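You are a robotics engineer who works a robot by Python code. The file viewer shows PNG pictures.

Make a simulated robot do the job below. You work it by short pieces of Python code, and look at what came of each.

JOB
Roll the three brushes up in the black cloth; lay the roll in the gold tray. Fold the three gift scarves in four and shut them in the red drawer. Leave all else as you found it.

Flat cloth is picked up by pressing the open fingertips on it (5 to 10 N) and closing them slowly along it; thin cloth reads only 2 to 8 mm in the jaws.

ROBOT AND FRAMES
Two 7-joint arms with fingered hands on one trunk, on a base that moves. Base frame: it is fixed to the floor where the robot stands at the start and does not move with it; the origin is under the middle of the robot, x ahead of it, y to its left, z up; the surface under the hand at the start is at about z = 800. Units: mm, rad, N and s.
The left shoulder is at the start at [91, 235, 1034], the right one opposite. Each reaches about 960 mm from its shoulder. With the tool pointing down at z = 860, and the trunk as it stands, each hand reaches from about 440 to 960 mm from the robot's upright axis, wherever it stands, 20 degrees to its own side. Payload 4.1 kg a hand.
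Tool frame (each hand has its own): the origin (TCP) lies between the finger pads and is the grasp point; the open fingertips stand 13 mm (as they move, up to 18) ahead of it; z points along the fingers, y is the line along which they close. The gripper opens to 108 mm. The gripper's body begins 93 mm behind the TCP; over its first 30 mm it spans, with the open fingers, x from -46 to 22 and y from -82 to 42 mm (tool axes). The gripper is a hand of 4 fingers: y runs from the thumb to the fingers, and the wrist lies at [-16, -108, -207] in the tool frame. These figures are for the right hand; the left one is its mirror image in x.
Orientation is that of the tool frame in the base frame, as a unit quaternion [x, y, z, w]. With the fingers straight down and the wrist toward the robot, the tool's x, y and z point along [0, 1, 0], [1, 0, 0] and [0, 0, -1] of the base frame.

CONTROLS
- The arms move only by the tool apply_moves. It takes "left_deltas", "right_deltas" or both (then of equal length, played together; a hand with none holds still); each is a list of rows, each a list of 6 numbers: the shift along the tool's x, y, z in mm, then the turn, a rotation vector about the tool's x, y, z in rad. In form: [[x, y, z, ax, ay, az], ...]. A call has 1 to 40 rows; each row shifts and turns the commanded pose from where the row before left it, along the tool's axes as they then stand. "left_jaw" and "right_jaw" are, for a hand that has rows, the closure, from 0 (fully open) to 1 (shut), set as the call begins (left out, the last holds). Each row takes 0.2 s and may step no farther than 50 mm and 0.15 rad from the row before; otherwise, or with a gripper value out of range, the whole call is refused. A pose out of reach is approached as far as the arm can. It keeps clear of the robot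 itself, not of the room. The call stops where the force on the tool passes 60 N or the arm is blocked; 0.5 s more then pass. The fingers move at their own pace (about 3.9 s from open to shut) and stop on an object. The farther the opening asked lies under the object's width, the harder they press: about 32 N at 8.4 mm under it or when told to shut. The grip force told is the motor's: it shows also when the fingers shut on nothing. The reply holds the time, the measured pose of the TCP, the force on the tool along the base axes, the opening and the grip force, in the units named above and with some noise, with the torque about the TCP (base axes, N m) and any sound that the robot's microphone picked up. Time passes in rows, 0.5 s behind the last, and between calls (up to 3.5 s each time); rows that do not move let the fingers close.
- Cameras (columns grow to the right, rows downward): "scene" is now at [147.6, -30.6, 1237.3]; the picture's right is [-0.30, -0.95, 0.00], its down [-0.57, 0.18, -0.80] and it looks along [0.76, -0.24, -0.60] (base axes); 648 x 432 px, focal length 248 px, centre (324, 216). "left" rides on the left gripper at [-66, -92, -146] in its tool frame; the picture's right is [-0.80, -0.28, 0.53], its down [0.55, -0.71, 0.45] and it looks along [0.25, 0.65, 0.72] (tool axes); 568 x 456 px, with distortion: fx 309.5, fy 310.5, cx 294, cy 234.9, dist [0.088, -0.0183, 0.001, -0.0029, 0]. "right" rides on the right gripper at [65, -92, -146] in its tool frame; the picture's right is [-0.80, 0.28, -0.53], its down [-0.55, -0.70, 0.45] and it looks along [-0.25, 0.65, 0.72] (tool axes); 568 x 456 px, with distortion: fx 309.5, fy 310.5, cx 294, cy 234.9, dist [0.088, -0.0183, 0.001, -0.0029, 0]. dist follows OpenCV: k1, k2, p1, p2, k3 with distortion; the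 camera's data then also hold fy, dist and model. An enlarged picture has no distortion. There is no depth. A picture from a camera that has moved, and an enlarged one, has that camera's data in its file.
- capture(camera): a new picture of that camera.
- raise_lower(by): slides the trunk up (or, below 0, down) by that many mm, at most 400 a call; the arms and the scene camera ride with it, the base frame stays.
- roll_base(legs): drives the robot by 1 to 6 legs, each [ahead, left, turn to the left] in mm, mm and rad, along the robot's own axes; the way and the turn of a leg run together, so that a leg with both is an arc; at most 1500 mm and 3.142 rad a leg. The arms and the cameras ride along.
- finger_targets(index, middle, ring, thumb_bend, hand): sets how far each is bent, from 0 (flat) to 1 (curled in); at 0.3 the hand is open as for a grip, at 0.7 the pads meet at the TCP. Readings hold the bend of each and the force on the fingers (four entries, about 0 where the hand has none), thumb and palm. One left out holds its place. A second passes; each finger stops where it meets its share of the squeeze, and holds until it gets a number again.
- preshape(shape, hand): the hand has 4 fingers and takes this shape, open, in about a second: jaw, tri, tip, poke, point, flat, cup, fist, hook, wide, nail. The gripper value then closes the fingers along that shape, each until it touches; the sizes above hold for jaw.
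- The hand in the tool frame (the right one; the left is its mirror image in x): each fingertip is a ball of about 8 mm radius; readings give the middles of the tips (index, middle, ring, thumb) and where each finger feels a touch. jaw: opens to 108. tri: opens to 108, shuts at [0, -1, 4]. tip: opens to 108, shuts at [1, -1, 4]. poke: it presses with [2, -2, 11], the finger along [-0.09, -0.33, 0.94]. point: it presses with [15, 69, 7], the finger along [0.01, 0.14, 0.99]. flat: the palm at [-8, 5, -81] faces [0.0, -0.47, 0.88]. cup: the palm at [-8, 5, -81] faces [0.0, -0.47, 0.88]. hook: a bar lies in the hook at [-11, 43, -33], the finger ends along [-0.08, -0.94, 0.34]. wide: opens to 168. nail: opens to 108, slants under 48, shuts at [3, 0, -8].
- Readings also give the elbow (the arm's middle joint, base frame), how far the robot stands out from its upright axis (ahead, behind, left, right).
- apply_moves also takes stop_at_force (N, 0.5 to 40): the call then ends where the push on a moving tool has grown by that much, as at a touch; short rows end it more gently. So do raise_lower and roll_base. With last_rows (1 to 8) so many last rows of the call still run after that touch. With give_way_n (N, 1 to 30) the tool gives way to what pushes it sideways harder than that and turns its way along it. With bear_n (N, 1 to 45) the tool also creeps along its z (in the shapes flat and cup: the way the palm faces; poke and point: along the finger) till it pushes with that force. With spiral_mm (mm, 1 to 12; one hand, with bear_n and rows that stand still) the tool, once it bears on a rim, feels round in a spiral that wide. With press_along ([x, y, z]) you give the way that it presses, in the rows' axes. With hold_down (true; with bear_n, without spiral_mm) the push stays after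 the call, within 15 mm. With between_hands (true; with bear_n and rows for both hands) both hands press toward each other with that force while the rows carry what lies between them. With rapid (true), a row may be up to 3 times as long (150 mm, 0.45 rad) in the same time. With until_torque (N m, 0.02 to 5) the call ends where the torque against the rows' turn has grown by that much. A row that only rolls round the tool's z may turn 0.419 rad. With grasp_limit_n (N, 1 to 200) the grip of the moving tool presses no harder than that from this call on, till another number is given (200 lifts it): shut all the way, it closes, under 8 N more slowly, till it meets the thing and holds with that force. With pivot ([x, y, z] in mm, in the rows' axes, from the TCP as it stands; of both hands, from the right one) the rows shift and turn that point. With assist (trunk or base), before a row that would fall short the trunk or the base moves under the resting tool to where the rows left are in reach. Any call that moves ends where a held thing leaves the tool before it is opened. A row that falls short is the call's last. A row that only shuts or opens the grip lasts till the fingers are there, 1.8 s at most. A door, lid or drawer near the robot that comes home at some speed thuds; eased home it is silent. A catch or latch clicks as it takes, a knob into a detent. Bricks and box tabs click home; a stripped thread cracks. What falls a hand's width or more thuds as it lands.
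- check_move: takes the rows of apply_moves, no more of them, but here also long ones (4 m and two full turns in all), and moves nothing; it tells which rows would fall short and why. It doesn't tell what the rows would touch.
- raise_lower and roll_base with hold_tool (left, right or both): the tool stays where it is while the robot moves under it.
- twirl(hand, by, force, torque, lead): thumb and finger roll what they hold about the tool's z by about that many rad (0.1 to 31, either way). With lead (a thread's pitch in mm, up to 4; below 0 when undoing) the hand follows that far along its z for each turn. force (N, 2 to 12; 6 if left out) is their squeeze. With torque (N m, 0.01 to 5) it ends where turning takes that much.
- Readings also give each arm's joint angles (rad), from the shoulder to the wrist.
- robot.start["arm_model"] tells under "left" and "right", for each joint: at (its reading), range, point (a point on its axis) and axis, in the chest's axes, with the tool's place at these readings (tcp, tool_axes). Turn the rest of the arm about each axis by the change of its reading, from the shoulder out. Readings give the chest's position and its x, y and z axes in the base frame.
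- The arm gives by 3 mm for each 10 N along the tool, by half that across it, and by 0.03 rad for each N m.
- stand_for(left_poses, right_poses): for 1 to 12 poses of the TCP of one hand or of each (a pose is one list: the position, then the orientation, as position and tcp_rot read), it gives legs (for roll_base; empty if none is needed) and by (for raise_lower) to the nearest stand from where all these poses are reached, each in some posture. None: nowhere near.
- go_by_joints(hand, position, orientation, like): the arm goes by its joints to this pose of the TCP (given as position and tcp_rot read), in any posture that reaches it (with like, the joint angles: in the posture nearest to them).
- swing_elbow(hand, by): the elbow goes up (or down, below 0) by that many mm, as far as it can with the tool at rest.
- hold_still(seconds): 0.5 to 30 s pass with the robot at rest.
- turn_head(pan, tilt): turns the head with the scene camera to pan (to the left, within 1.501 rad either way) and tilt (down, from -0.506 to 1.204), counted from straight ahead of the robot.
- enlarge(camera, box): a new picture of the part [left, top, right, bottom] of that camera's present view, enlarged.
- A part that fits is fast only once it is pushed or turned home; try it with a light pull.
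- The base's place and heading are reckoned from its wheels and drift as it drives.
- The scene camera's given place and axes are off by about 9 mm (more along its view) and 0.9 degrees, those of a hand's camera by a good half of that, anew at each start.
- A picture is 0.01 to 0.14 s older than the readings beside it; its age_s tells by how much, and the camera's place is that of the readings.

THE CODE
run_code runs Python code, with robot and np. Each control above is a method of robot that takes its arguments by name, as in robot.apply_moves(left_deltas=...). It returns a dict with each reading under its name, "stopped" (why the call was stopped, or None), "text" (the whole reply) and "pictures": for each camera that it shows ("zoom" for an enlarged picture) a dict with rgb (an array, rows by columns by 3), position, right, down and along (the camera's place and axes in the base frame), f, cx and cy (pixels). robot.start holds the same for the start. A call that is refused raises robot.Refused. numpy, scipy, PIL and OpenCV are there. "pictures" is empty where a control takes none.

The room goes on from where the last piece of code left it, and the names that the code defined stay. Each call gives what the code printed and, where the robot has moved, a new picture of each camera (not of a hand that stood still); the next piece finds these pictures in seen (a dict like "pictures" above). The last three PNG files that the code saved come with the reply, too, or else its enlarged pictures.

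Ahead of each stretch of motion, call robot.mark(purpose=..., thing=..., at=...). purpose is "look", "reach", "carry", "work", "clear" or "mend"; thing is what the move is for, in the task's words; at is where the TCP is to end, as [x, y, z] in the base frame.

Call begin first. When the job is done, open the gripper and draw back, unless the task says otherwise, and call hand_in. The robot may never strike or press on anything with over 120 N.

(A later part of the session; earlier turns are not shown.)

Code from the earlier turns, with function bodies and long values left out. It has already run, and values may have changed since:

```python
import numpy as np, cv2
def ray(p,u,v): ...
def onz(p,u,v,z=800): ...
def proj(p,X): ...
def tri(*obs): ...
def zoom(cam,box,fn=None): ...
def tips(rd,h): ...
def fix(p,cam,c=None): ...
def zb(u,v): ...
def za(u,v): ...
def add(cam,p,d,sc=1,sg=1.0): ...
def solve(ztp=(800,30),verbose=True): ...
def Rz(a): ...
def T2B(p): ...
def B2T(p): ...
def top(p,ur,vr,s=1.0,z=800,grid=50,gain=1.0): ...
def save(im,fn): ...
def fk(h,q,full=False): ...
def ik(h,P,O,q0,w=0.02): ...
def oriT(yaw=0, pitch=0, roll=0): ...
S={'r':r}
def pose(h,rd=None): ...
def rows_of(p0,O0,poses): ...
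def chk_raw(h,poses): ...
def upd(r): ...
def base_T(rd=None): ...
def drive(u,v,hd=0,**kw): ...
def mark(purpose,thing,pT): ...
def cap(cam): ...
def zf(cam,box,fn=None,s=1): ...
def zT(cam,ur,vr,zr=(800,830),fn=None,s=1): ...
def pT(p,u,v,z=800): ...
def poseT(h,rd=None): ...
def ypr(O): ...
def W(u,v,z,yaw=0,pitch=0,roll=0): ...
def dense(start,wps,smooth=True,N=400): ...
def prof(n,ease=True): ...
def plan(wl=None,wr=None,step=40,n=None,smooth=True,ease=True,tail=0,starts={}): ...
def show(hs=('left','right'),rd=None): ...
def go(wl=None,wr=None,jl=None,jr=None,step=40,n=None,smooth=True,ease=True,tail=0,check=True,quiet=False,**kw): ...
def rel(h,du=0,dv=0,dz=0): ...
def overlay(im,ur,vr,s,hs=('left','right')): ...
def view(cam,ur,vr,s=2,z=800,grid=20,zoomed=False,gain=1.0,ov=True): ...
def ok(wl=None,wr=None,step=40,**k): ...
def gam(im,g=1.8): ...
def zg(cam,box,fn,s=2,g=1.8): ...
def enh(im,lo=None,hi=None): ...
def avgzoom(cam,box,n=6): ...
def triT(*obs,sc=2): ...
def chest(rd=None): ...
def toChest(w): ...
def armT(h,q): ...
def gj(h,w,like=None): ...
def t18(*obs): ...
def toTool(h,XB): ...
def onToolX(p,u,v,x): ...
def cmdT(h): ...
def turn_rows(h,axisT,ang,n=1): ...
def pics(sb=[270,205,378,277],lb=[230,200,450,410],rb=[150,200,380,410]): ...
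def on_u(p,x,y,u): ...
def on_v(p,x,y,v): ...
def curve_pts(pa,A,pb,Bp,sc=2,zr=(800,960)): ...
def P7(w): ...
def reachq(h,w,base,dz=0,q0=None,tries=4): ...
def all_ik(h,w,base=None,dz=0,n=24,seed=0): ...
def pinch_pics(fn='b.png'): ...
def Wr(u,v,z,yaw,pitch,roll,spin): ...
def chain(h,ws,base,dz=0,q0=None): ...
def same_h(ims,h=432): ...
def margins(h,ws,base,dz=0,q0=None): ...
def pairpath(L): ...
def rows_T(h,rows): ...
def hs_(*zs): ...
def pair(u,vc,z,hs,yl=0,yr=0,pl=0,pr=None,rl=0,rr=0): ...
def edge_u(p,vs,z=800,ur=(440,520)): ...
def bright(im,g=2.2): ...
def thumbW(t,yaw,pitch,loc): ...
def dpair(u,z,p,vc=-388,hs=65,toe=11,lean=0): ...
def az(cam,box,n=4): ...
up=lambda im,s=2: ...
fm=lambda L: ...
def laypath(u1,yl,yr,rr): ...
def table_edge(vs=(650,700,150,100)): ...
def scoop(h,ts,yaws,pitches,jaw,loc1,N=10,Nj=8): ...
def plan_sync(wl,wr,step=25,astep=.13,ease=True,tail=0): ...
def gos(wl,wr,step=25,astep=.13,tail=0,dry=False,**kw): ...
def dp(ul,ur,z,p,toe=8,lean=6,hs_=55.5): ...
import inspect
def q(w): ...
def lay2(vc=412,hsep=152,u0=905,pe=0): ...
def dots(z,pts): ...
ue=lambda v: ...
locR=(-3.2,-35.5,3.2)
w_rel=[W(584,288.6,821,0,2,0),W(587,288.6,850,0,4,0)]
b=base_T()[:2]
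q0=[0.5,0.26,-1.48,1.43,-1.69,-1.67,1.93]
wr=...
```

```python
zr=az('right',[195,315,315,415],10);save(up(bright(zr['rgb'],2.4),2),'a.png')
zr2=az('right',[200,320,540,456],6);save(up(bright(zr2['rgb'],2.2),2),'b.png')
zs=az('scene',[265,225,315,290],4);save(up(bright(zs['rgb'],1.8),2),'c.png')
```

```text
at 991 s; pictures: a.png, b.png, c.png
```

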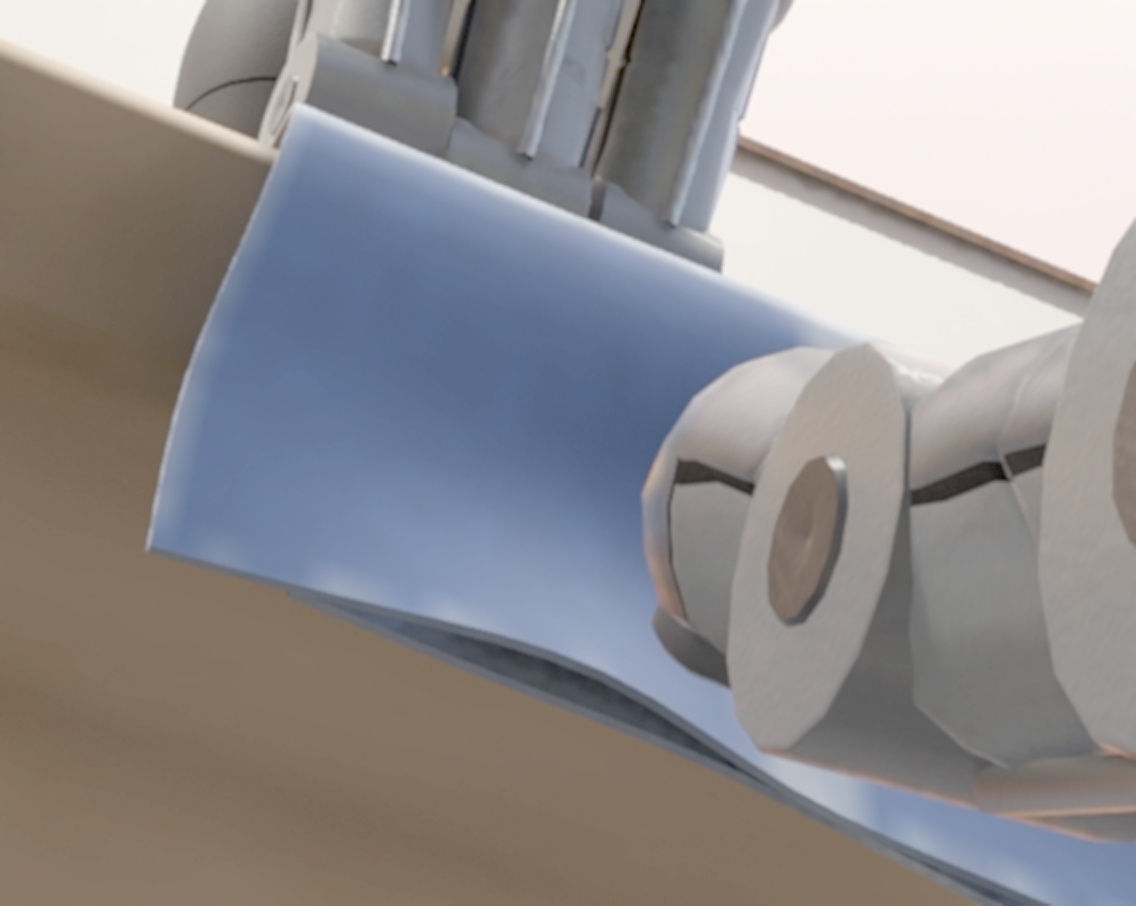

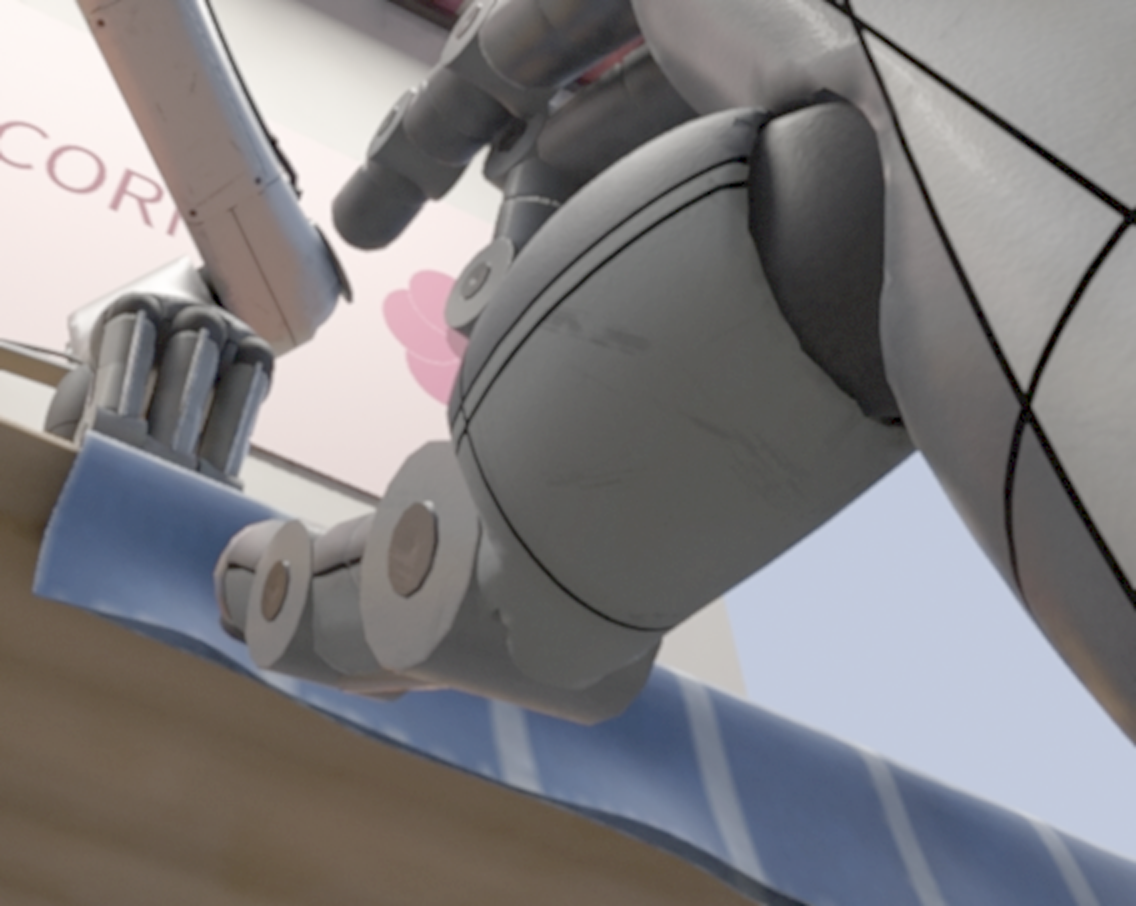

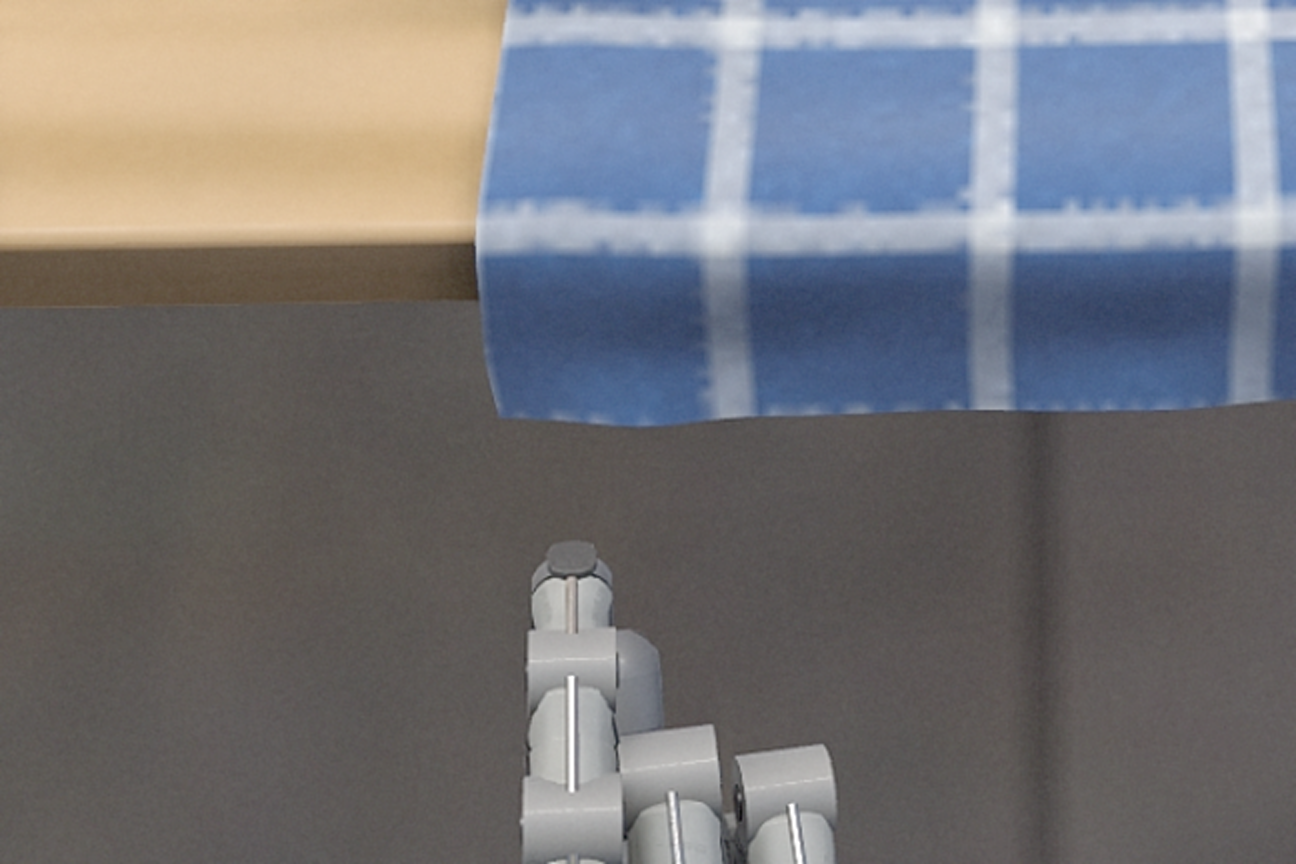

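```python
print(B2T(zr['position']),ue(570))
print('near corner',triT((zs,499,415),(zr,148,549)))
print('near bump',triT((zs,645,427),(zr,540,648)))
print('stripe at edge',triT((zs,478,252),(zr,297,105)))
for px in [(290,595),(450,662),(600,718),(740,775)]:
    print(px,[np.round(on_u(zr,px[0]/2,px[1]/2,u),1) for u in (460,466)])
print('table lower edge',np.round(on_u(zr,50,180,ue(600)),1),'top',np.round(on_u(zr,50,42,ue(600)),1))
zz=az('right',[220,368,280,408],12);im=zz['rgb'].astype(float);im=np.clip((im-im.min())/(np.percentile(im,99)-im.min()),0,1)**.6*255
save(up(im.astype(np.uint8),2),'a.png')
```

```text
[270.72  606.262 638.186] 469.06703786191554
near corner (array([458.7, 591. , 751.3]), [0.6, 0.6])
near bump (array([455.8, 561.8, 752.1]), [1.5, 1.5])
stripe at edge (array([467.8, 590.9, 796.5]), [0.3, 0.3])
(290, 595) [array([460. , 580.2, 752.3]), array([466. , 579.3, 755.9])]
(450, 662) [array([460. , 568.3, 751.7]), array([466. , 567. , 755.3])]
(600, 718) [array([460. , 557.1, 751.6]), array([466. , 555.5, 755.2])]
(740, 775) [array([460. , 546.4, 751.2]), array([466. , 544.5, 754.8])]
table lower edge [468.2 597.7 769.2] top [468.2 605.9 791.7]
at 991 s; pictures: a.png
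```

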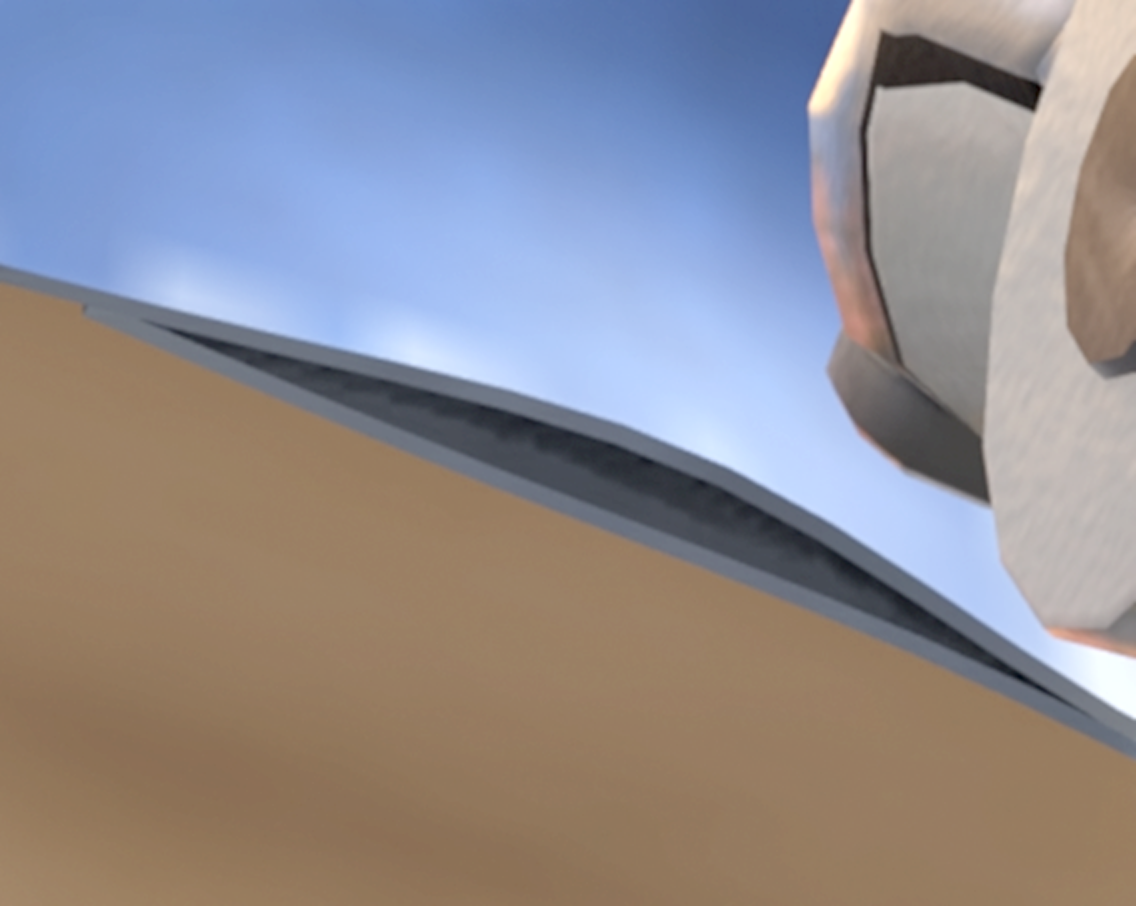

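```python
vS=567;E=ue(vS);locR=tuple(S['r']['right_fingertips'][3])
pts=[(E-25,565,735,108),(E+1,vS,737,109),(E+9,vS,748,109),(E+8,vS,759,109),(E-3,vS,761,108),(E-11,vS,770,107),(E-12,vS,785,105)]
wr=[thumbW(p[:3],12,p[3],locR) for p in pts]
print(ok(wr=wr,step=10))
mark('work','blue scarf, scoop both layers of the corner',wr[-1][0])
r=go(wr=wr,step=10)
print(np.round(B2T(tips(r,'right')),1)[[0,3]])
zr=az('right',[190,230,370,400],4);zs=az('scene',[265,215,315,280],3)
save(up(bright(zr['rgb'],2.2),2),'a.png');save(up(bright(zs['rgb'],1.6),1.5),'b.png')
```

```text
(True, 'every row is in reach')
right [445.1 567.3 818.3] ypr [-168.2   74.9 -179.6] F [-4.3 -2.2  1. ] gap 51.7 grip 0.1 ff [0.1, 0.0, 0.0, 0.0, 0.0, 0.0] tipz [852.9 801.4 795.1 785.3]
[[439.7 566.4 852.9]
 [456.7 566.7 785.3]]
at 995 s; pictures: scene, right, a.png, b.png
```

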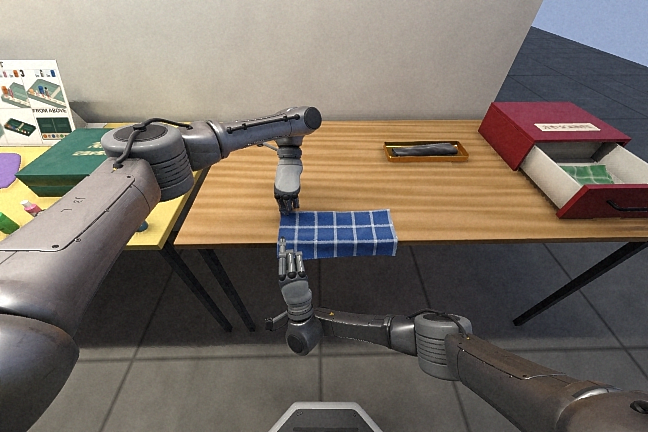

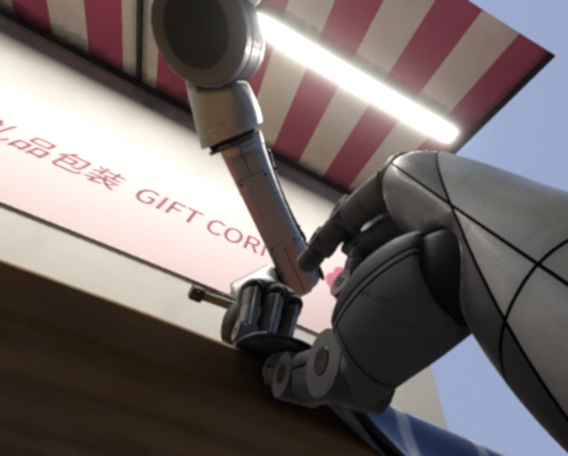

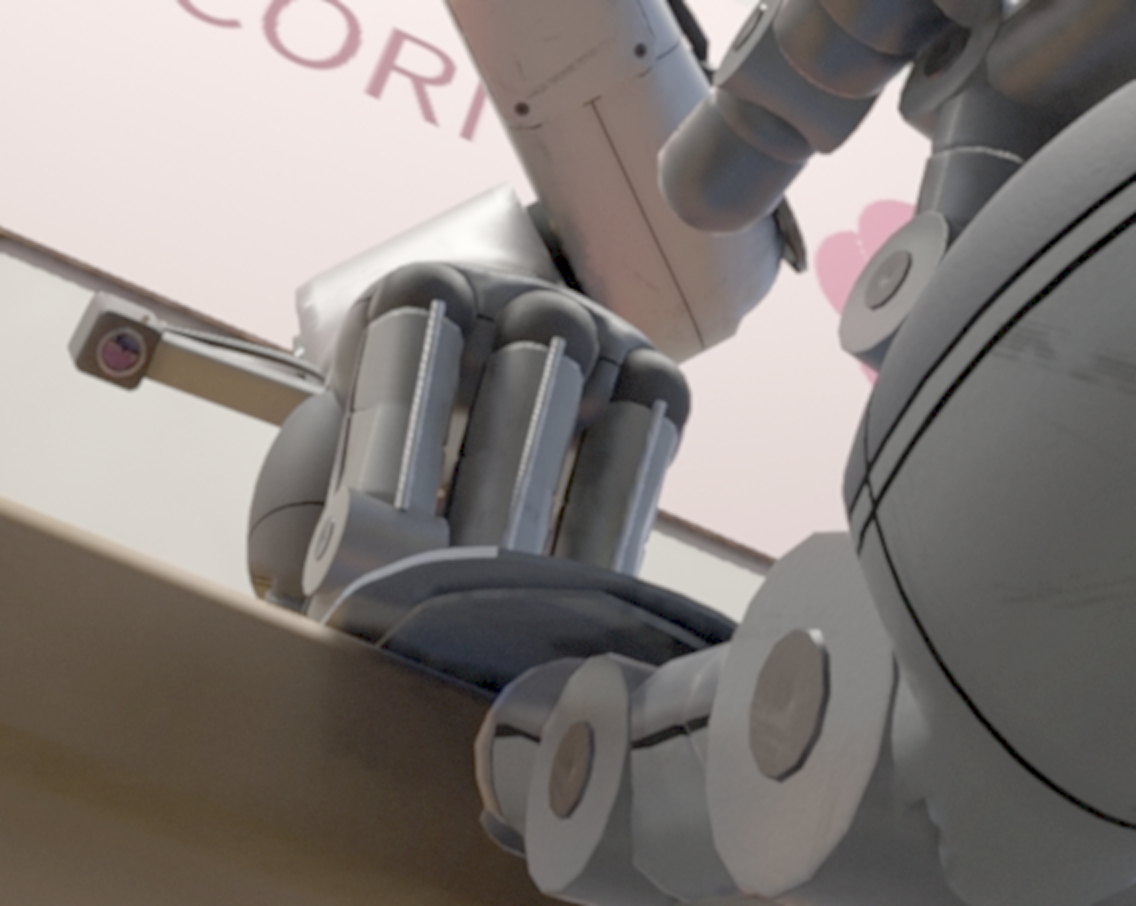

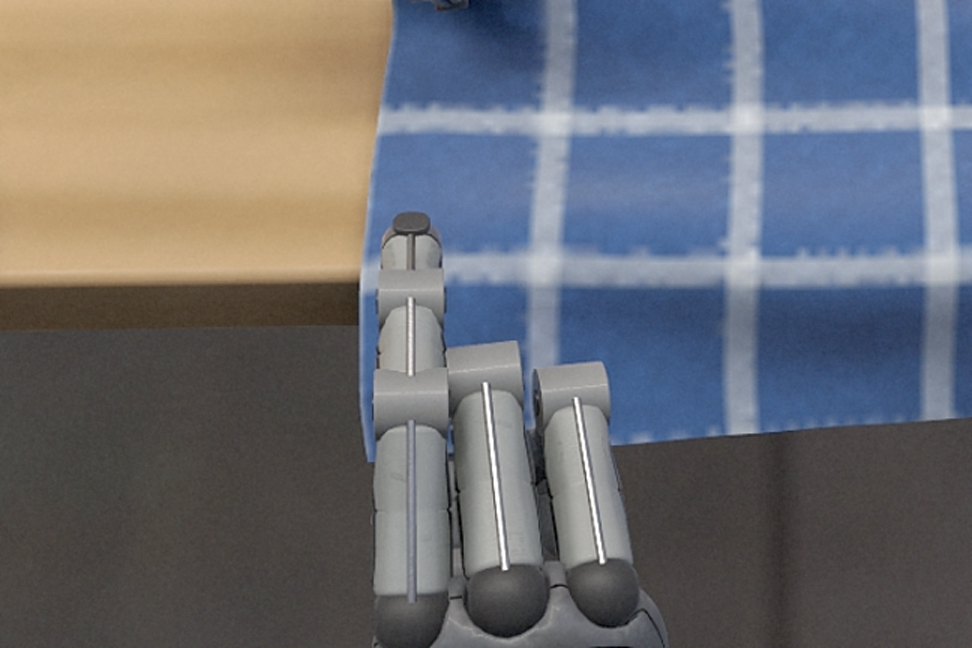

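```python
t0=B2T(tips(S['r'],'right'))[3]
rows=scoop('right',[t0,(E-13,568,792),(E-14,568.5,796)],(12,4),(105,88),1,(0.5,-8.7,3),N=10,Nj=9)
print(robot.check_move(right_deltas=rows)['text'].split('\n')[0])
r=upd(robot.apply_moves(right_deltas=rows+[[0.]*6]*2,right_jaw=1,grasp_limit_n=25));show()
print(r['right_fingertips'])
zr=az('right',[190,230,370,400],3);zl=az('left',[230,130,370,330],3)
save(np.hstack([bright(zr['rgb'],2.2),bright(zl['rgb'],1.6)]),'a.png')
z=zT('scene',(400,620),(230,620),(740,840));save(up(bright(z['rgb'],1.5),2),'b.png')
```

```text
every row is in reach
left [568.7 572.6 822. ] ypr [-179.8    0.1    0.1] F [ 0.5 -1.4  0.3] gap 4.6 grip 24.7 ff [0.1, 0.0, 0.1, 0.0, 0.0, 0.1] tipz [819.  886.8 893.  820.1]
right [453.1 567.3 805.3] ypr [-3.4 87.8  7.3] F [-2.6 -2.7  1.9] gap 0.0 grip 25.0 ff [0.0, 0.0, 0.0, 0.1, 0.0, 0.1] tipz [808.9 803.1 800.2 794. ]
[[2.0, 3.8, 5.1], [-8.6, -4.2, -54.3], [-26.9, -7.4, -63.2], [1.0, -11.1, 4.7]]
at 998 s; pictures: scene, right, a.png, b.png
```

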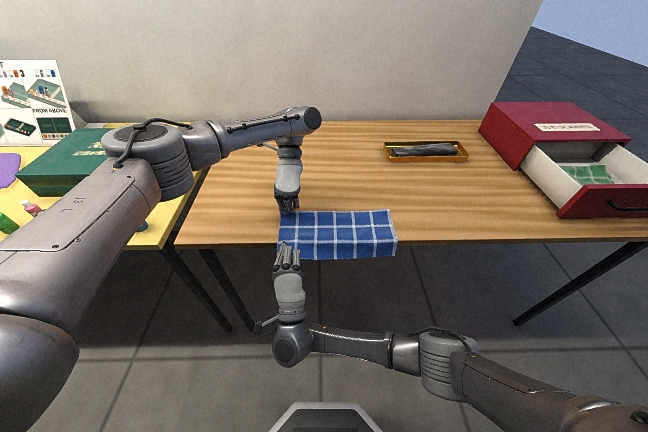

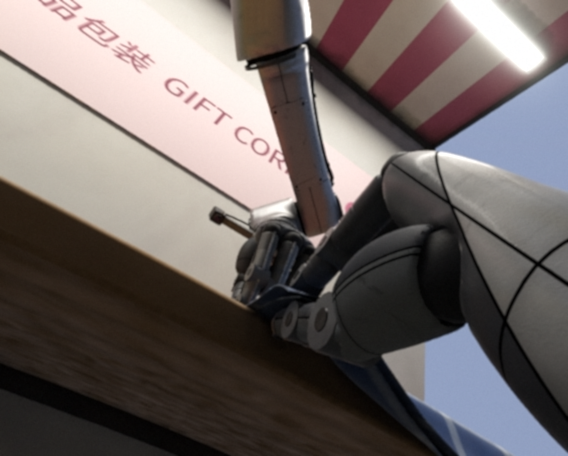

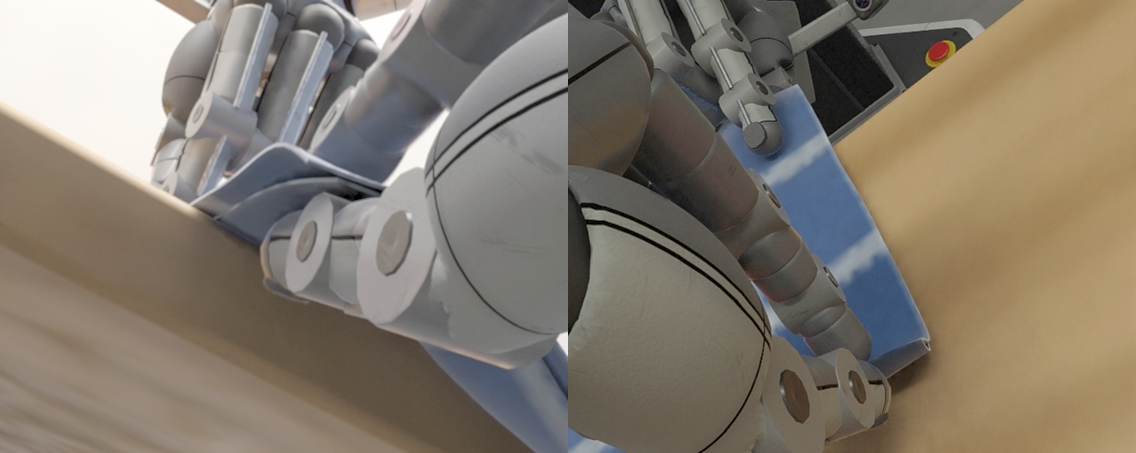

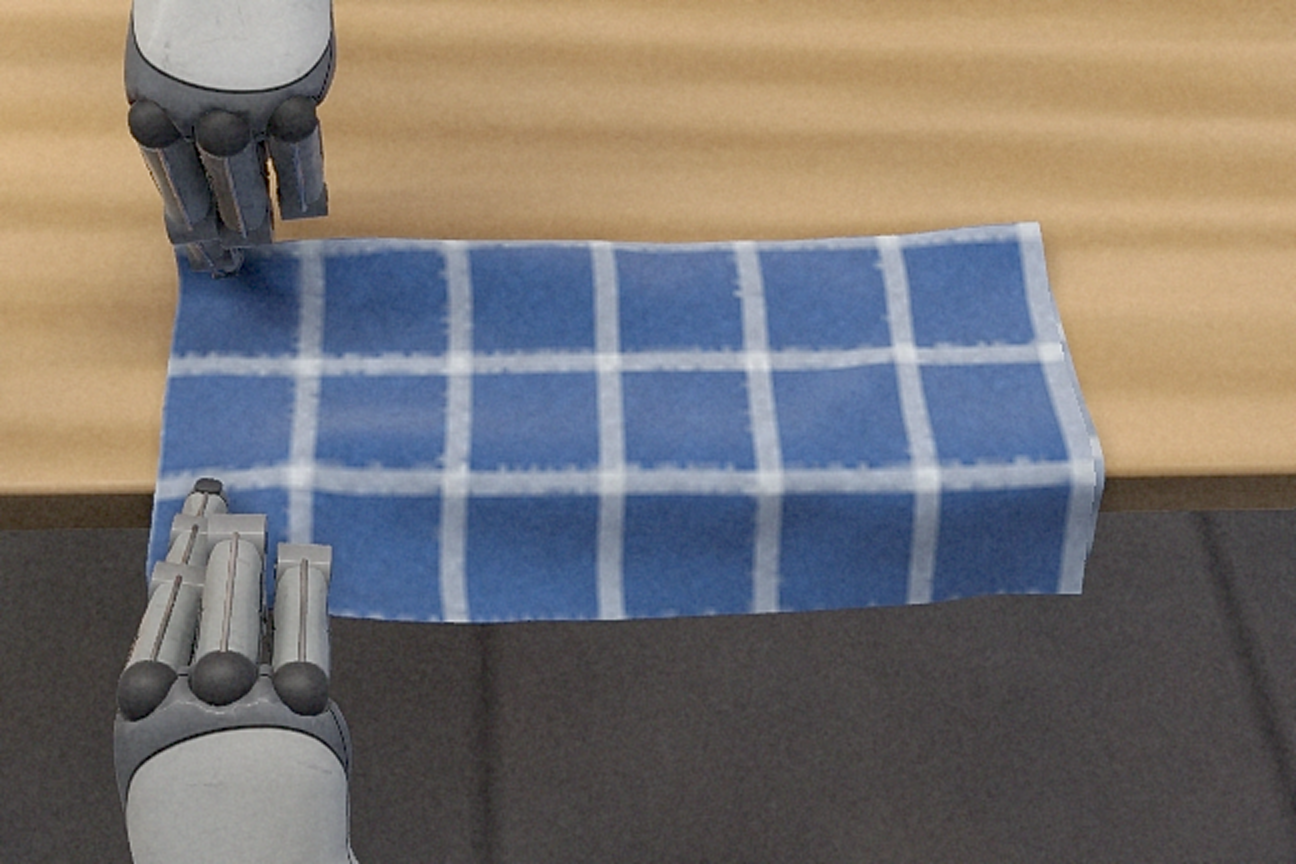

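```python
import types
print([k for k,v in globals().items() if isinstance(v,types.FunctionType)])
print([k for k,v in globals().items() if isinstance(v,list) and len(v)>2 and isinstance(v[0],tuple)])
for nm,px,zz in [('farR',(1040,222),812),('edgeR top',(1093,470),806),('edgeR under',(1103,470),803),('midR',(1063,352),808),('farL',(176,250),820),('edgeL',(156,490),806),('c',(611,482),806),('cfar',(602,242),812)]:
    print(nm,np.round(pT(z,px[0]/2,px[1]/2,zz),1))
print(S['r']['left_joint angles'],S['r']['right_joint angles'],S['r']["right joints allow a turn about the tool's z of"])
```

```text
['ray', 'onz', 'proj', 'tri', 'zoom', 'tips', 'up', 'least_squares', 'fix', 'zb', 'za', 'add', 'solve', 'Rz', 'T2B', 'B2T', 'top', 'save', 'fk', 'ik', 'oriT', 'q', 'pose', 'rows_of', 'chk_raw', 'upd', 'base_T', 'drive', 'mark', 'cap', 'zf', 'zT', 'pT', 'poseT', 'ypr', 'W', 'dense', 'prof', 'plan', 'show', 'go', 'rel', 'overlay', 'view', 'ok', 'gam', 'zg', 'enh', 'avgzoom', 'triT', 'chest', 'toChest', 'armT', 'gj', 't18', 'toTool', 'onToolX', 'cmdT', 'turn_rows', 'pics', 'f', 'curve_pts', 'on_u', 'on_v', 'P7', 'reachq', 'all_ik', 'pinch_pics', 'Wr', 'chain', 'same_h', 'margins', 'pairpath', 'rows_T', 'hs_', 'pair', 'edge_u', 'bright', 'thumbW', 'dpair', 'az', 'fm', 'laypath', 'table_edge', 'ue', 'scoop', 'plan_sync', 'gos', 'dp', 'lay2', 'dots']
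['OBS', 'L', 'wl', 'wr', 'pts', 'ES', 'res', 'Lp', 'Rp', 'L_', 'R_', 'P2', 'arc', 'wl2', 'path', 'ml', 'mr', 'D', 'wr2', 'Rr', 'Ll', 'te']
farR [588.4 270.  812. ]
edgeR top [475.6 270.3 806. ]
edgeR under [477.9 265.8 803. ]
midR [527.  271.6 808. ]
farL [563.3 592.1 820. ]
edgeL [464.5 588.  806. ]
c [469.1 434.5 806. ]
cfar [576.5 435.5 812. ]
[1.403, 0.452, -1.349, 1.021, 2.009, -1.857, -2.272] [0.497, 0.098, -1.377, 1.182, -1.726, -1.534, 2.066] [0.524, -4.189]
at 998 s; pictures: none, as the robot has not moved
```

```python
for n in ['Lp','Rp','L_','R_','P2','arc','path','Rr','Ll']:
    v=globals()[n]
    try:
        print(n,[tuple(np.round(np.array(x,float),1)) for x in v])
    except Exception:
        print(n,[(np.round(x[0]).tolist(),np.round(ypr(x[1])).tolist()) for x in v])
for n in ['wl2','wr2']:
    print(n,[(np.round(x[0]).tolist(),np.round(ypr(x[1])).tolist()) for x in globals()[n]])
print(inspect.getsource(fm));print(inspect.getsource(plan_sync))
```

```text
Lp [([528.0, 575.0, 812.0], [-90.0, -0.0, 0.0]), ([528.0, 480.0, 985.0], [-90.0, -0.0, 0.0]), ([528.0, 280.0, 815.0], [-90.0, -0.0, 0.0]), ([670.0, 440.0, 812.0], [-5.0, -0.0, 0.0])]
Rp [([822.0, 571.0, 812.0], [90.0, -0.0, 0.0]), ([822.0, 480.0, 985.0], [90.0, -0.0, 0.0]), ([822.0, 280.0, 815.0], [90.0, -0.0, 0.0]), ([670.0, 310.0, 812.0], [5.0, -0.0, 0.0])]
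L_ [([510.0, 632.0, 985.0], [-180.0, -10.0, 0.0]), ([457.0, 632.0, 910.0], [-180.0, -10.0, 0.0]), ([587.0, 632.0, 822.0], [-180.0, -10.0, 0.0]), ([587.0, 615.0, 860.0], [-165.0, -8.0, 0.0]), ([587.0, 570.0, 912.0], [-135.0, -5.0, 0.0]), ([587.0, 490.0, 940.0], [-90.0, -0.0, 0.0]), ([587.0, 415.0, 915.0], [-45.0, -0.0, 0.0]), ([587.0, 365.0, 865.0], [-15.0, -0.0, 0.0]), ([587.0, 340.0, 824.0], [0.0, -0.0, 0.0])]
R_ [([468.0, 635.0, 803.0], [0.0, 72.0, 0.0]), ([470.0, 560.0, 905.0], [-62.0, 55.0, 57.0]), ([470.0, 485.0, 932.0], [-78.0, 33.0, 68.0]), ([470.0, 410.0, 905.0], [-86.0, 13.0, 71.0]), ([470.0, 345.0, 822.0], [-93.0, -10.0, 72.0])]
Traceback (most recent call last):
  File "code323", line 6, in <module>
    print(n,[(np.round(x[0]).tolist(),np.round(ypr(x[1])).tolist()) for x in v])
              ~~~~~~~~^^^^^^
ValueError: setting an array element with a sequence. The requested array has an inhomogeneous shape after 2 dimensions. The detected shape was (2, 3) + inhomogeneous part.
at 998 s; pictures: none, as the robot has not moved
```

```python
def f2(vs,zs_,sp,yl,pl,pr,du=0):
    wr=[Wr(ue(v)-16+du,v,zz,2,p,0,s) for v,zz,s,p in zip(vs,zs_,sp,pr)]
    wl=[W(ue(v)+99+du,v+(v-430)*.03,zz+9,y,p,0) for v,zz,y,p in zip(vs,zs_,yl,pl)]
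    return wl,wr
wl,wr=f2([553,512,432,360,315,292],[848,900,926,902,858,815],[12,32,58,78,92,100],[-165,-135,-90,-45,-15,0],[-6,-4,0,0,0,0],[80,74,72,72,72,72])
gos(wl,wr,dry=True)
b=base_T()[:2];chain('left',wl,b);chain('right',wr,b)
```

```text
28 rows; sep 115 117 every row is in reach
   l [569. 557. 857.] e=0.0 m=0.32(j6) [ 1.43  0.55 -1.32  1.2   2.05 -1.69 -1.95] elb [ 388.  769. 1135.]
   l [570. 514. 909.] e=0.0 m=0.54(j6) [ 1.48  0.62 -1.28  1.28  2.16 -1.47 -1.45] elb [ 385.  786. 1164.]
   l [572. 432. 935.] e=0.0 m=0.93(j5) [ 1.52  0.7  -1.36  1.58  1.94 -0.9  -0.5 ] elb [ 377.  808. 1185.]
   l [574. 358. 911.] e=0.0 m=0.76(j4) [ 1.56  0.57 -1.56  1.75  1.05 -0.83  0.96] elb [ 389.  762. 1178.]
   l [575. 312. 867.] e=0.0 m=0.74(j2) [ 1.52  0.34 -1.57  1.62  0.83 -1.18  1.56] elb [ 396.  683. 1135.]
   l [576. 288. 824.] e=0.0 m=0.58(j2) [ 1.48  0.18 -1.6   1.46  0.81 -1.31  1.78] elb [ 387.  629. 1101.]
   r [454. 553. 848.] e=0.0 m=0.49(j6) [ 0.45  0.09 -1.29  1.39 -1.59 -1.52  2.  ] elb [169. 227. 797.]
   r [455. 512. 900.] e=0.0 m=0.43(j6) [ 0.38  0.06 -1.17  1.62 -1.48 -1.58  2.  ] elb [148. 233. 788.]
   r [457. 432. 926.] e=0.0 m=0.35(j6) [ 0.29  0.05 -1.01  1.83 -1.38 -1.65  2.16] elb [118. 233. 777.]
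   r [459. 360. 902.] e=0.0 m=0.36(j6) [ 0.18  0.07 -0.88  1.94 -1.27 -1.65  2.38] elb [ 80. 219. 766.]
   r [460. 315. 858.] e=0.0 m=0.41(j7) [ 0.08  0.09 -0.79  1.96 -1.17 -1.6   2.6 ] elb [ 45. 208. 760.]
   r [461. 292. 815.] e=0.0 m=0.25(j7) [ 0.02  0.1  -0.74  1.92 -1.1  -1.54  2.76] elb [ 22. 200. 758.]
at 998 s; pictures: scene
```

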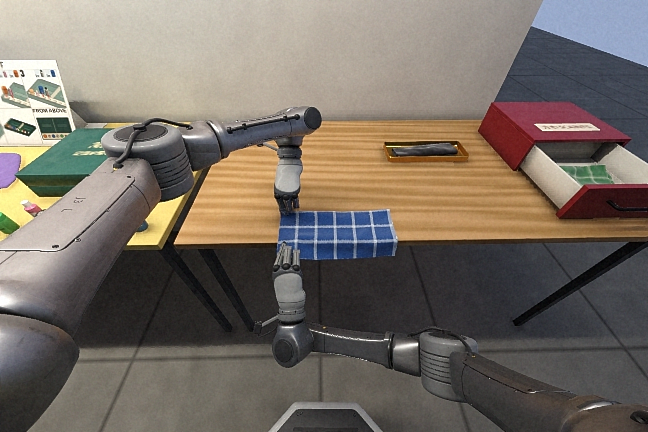

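```python
mark('work','blue scarf, second fold',(461,292,815))
r=gos(wl[:3],wr[:3],step=22)
z=zT('scene',(420,620),(230,560),(740,950));save(up(bright(z['rgb'],1.5),2),'a.png')
```

```text
16 rows; sep 115 117 every row is in reach
left [570.9 431.8 934.9] ypr [-90.5   0.2   0. ] F [-0.9 -1.7  0.5] gap 2.6 grip 25.1 ff [0.0, 0.0, 0.1, 0.1, 0.1, 0.0] tipz [ 931.   999.7 1005.9  932.1]
right [456.6 432.1 926. ] ypr [-77.3  30.6  69.2] F [-1.4 -2.   1.4] gap 0.0 grip 24.8 ff [0.0, 0.0, 0.1, 0.0, 0.0, 0.1] tipz [928.  936.8 922.7 919.7]
None
at 1003 s; pictures: scene, right, left, a.png
```

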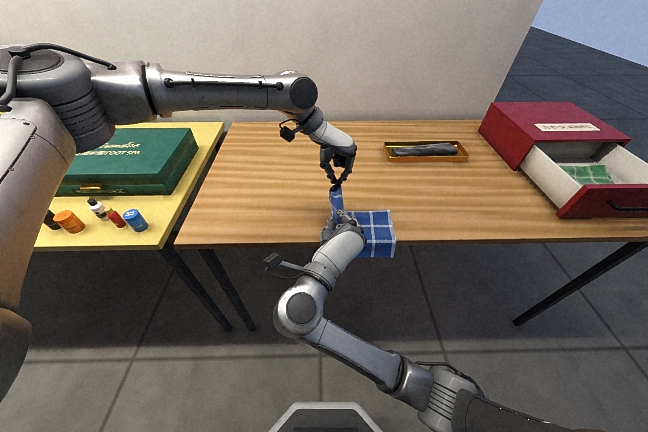

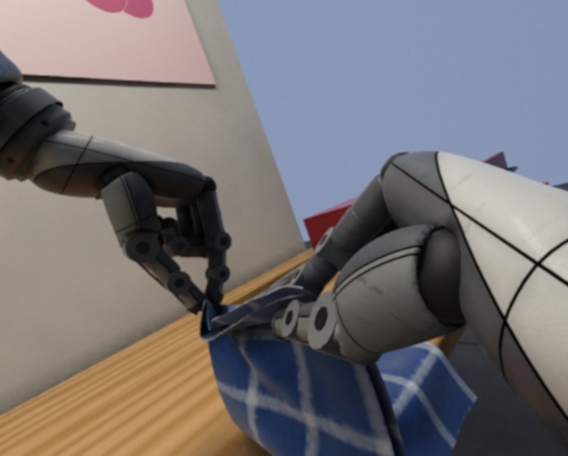

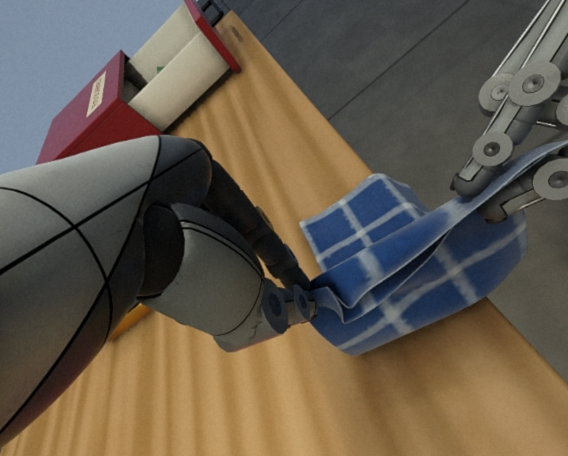

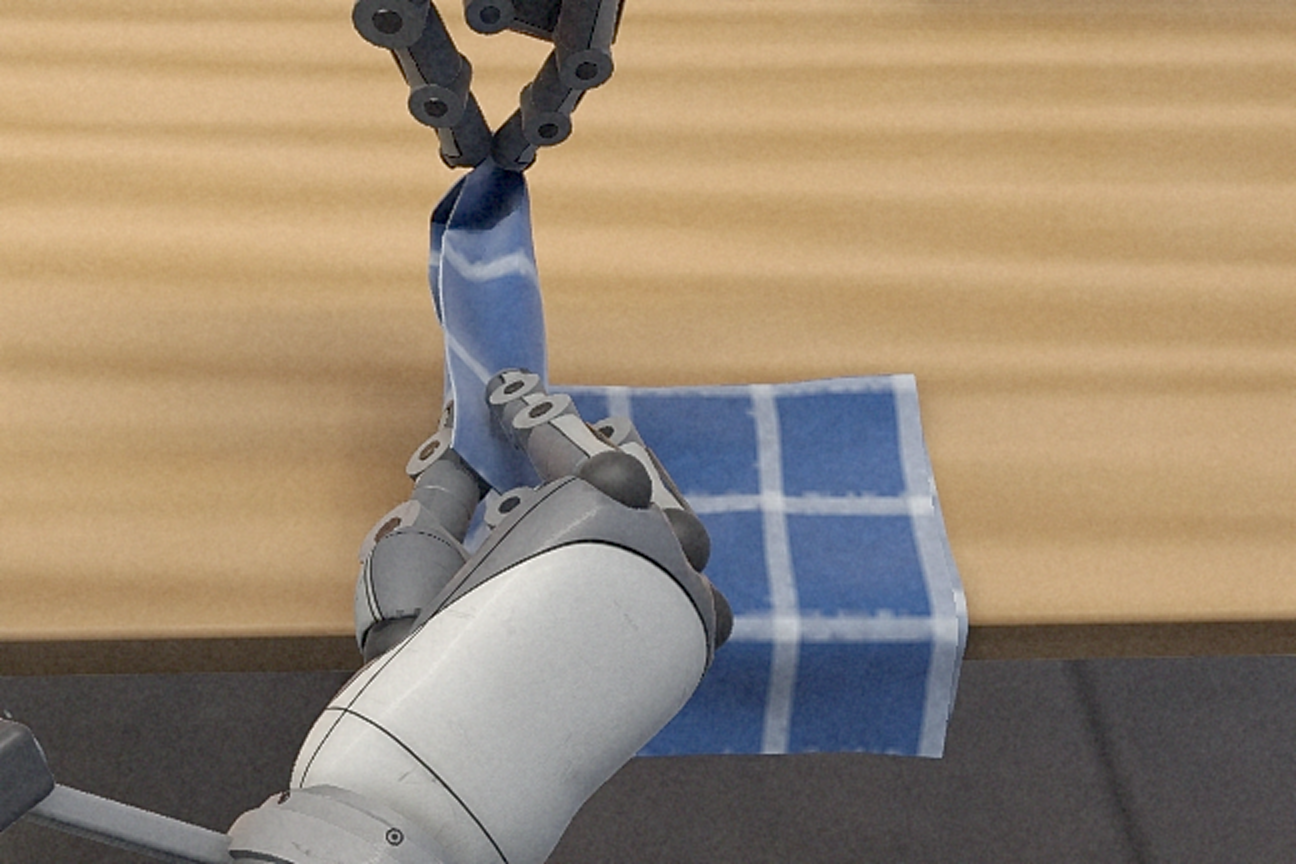

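```python
for nm,px,zz in [('farR',(914,375),812),('edgeR top',(957,620),806),('edgeR under',(967,620),803),('midR',(934,502),808)]:
    print(nm,np.round(pT(z,px[0]/2,px[1]/2,zz),1))
r=gos(wl[3:],wr[3:],step=20)
z=zT('scene',(420,620),(230,500),(740,850));save(up(bright(z['rgb'],1.5),2),'a.png')
zl=az('left',[180,200,568,456],2);zr=az('right',[60,150,400,456],2);save(up(bright(zl['rgb'],1.6),1.5),'b.png');save(up(bright(zr['rgb'],1.6),1.5),'c.png')
```

```text
farR [584.1 270.2 812. ]
edgeR top [474.5 273.6 806. ]
edgeR under [476.9 269.2 803. ]
midR [525.2 272.6 808. ]
16 rows; sep 115 115 every row is in reach
left [576.4 287.4 823.5] ypr [0.1 0.3 0. ] F [-1.2  0.2  2.1] gap 1.8 grip 24.7 ff [0.0, 0.0, 0.0, 0.1, 0.1, 0.0] tipz [820.6 888.3 894.5 820.1]
right [461.5 291.8 814.9] ypr [-91.1  -9.6  71.6] F [-1.3 -2.8  1.4] gap 0.0 grip 24.8 ff [0.0, 0.0, 0.0, 0.0, 0.0, 0.0] tipz [814.5 826.6 811.8 816.2]
None
at 1010 s; pictures: scene, right, left, a.png, b.png, c.png
```

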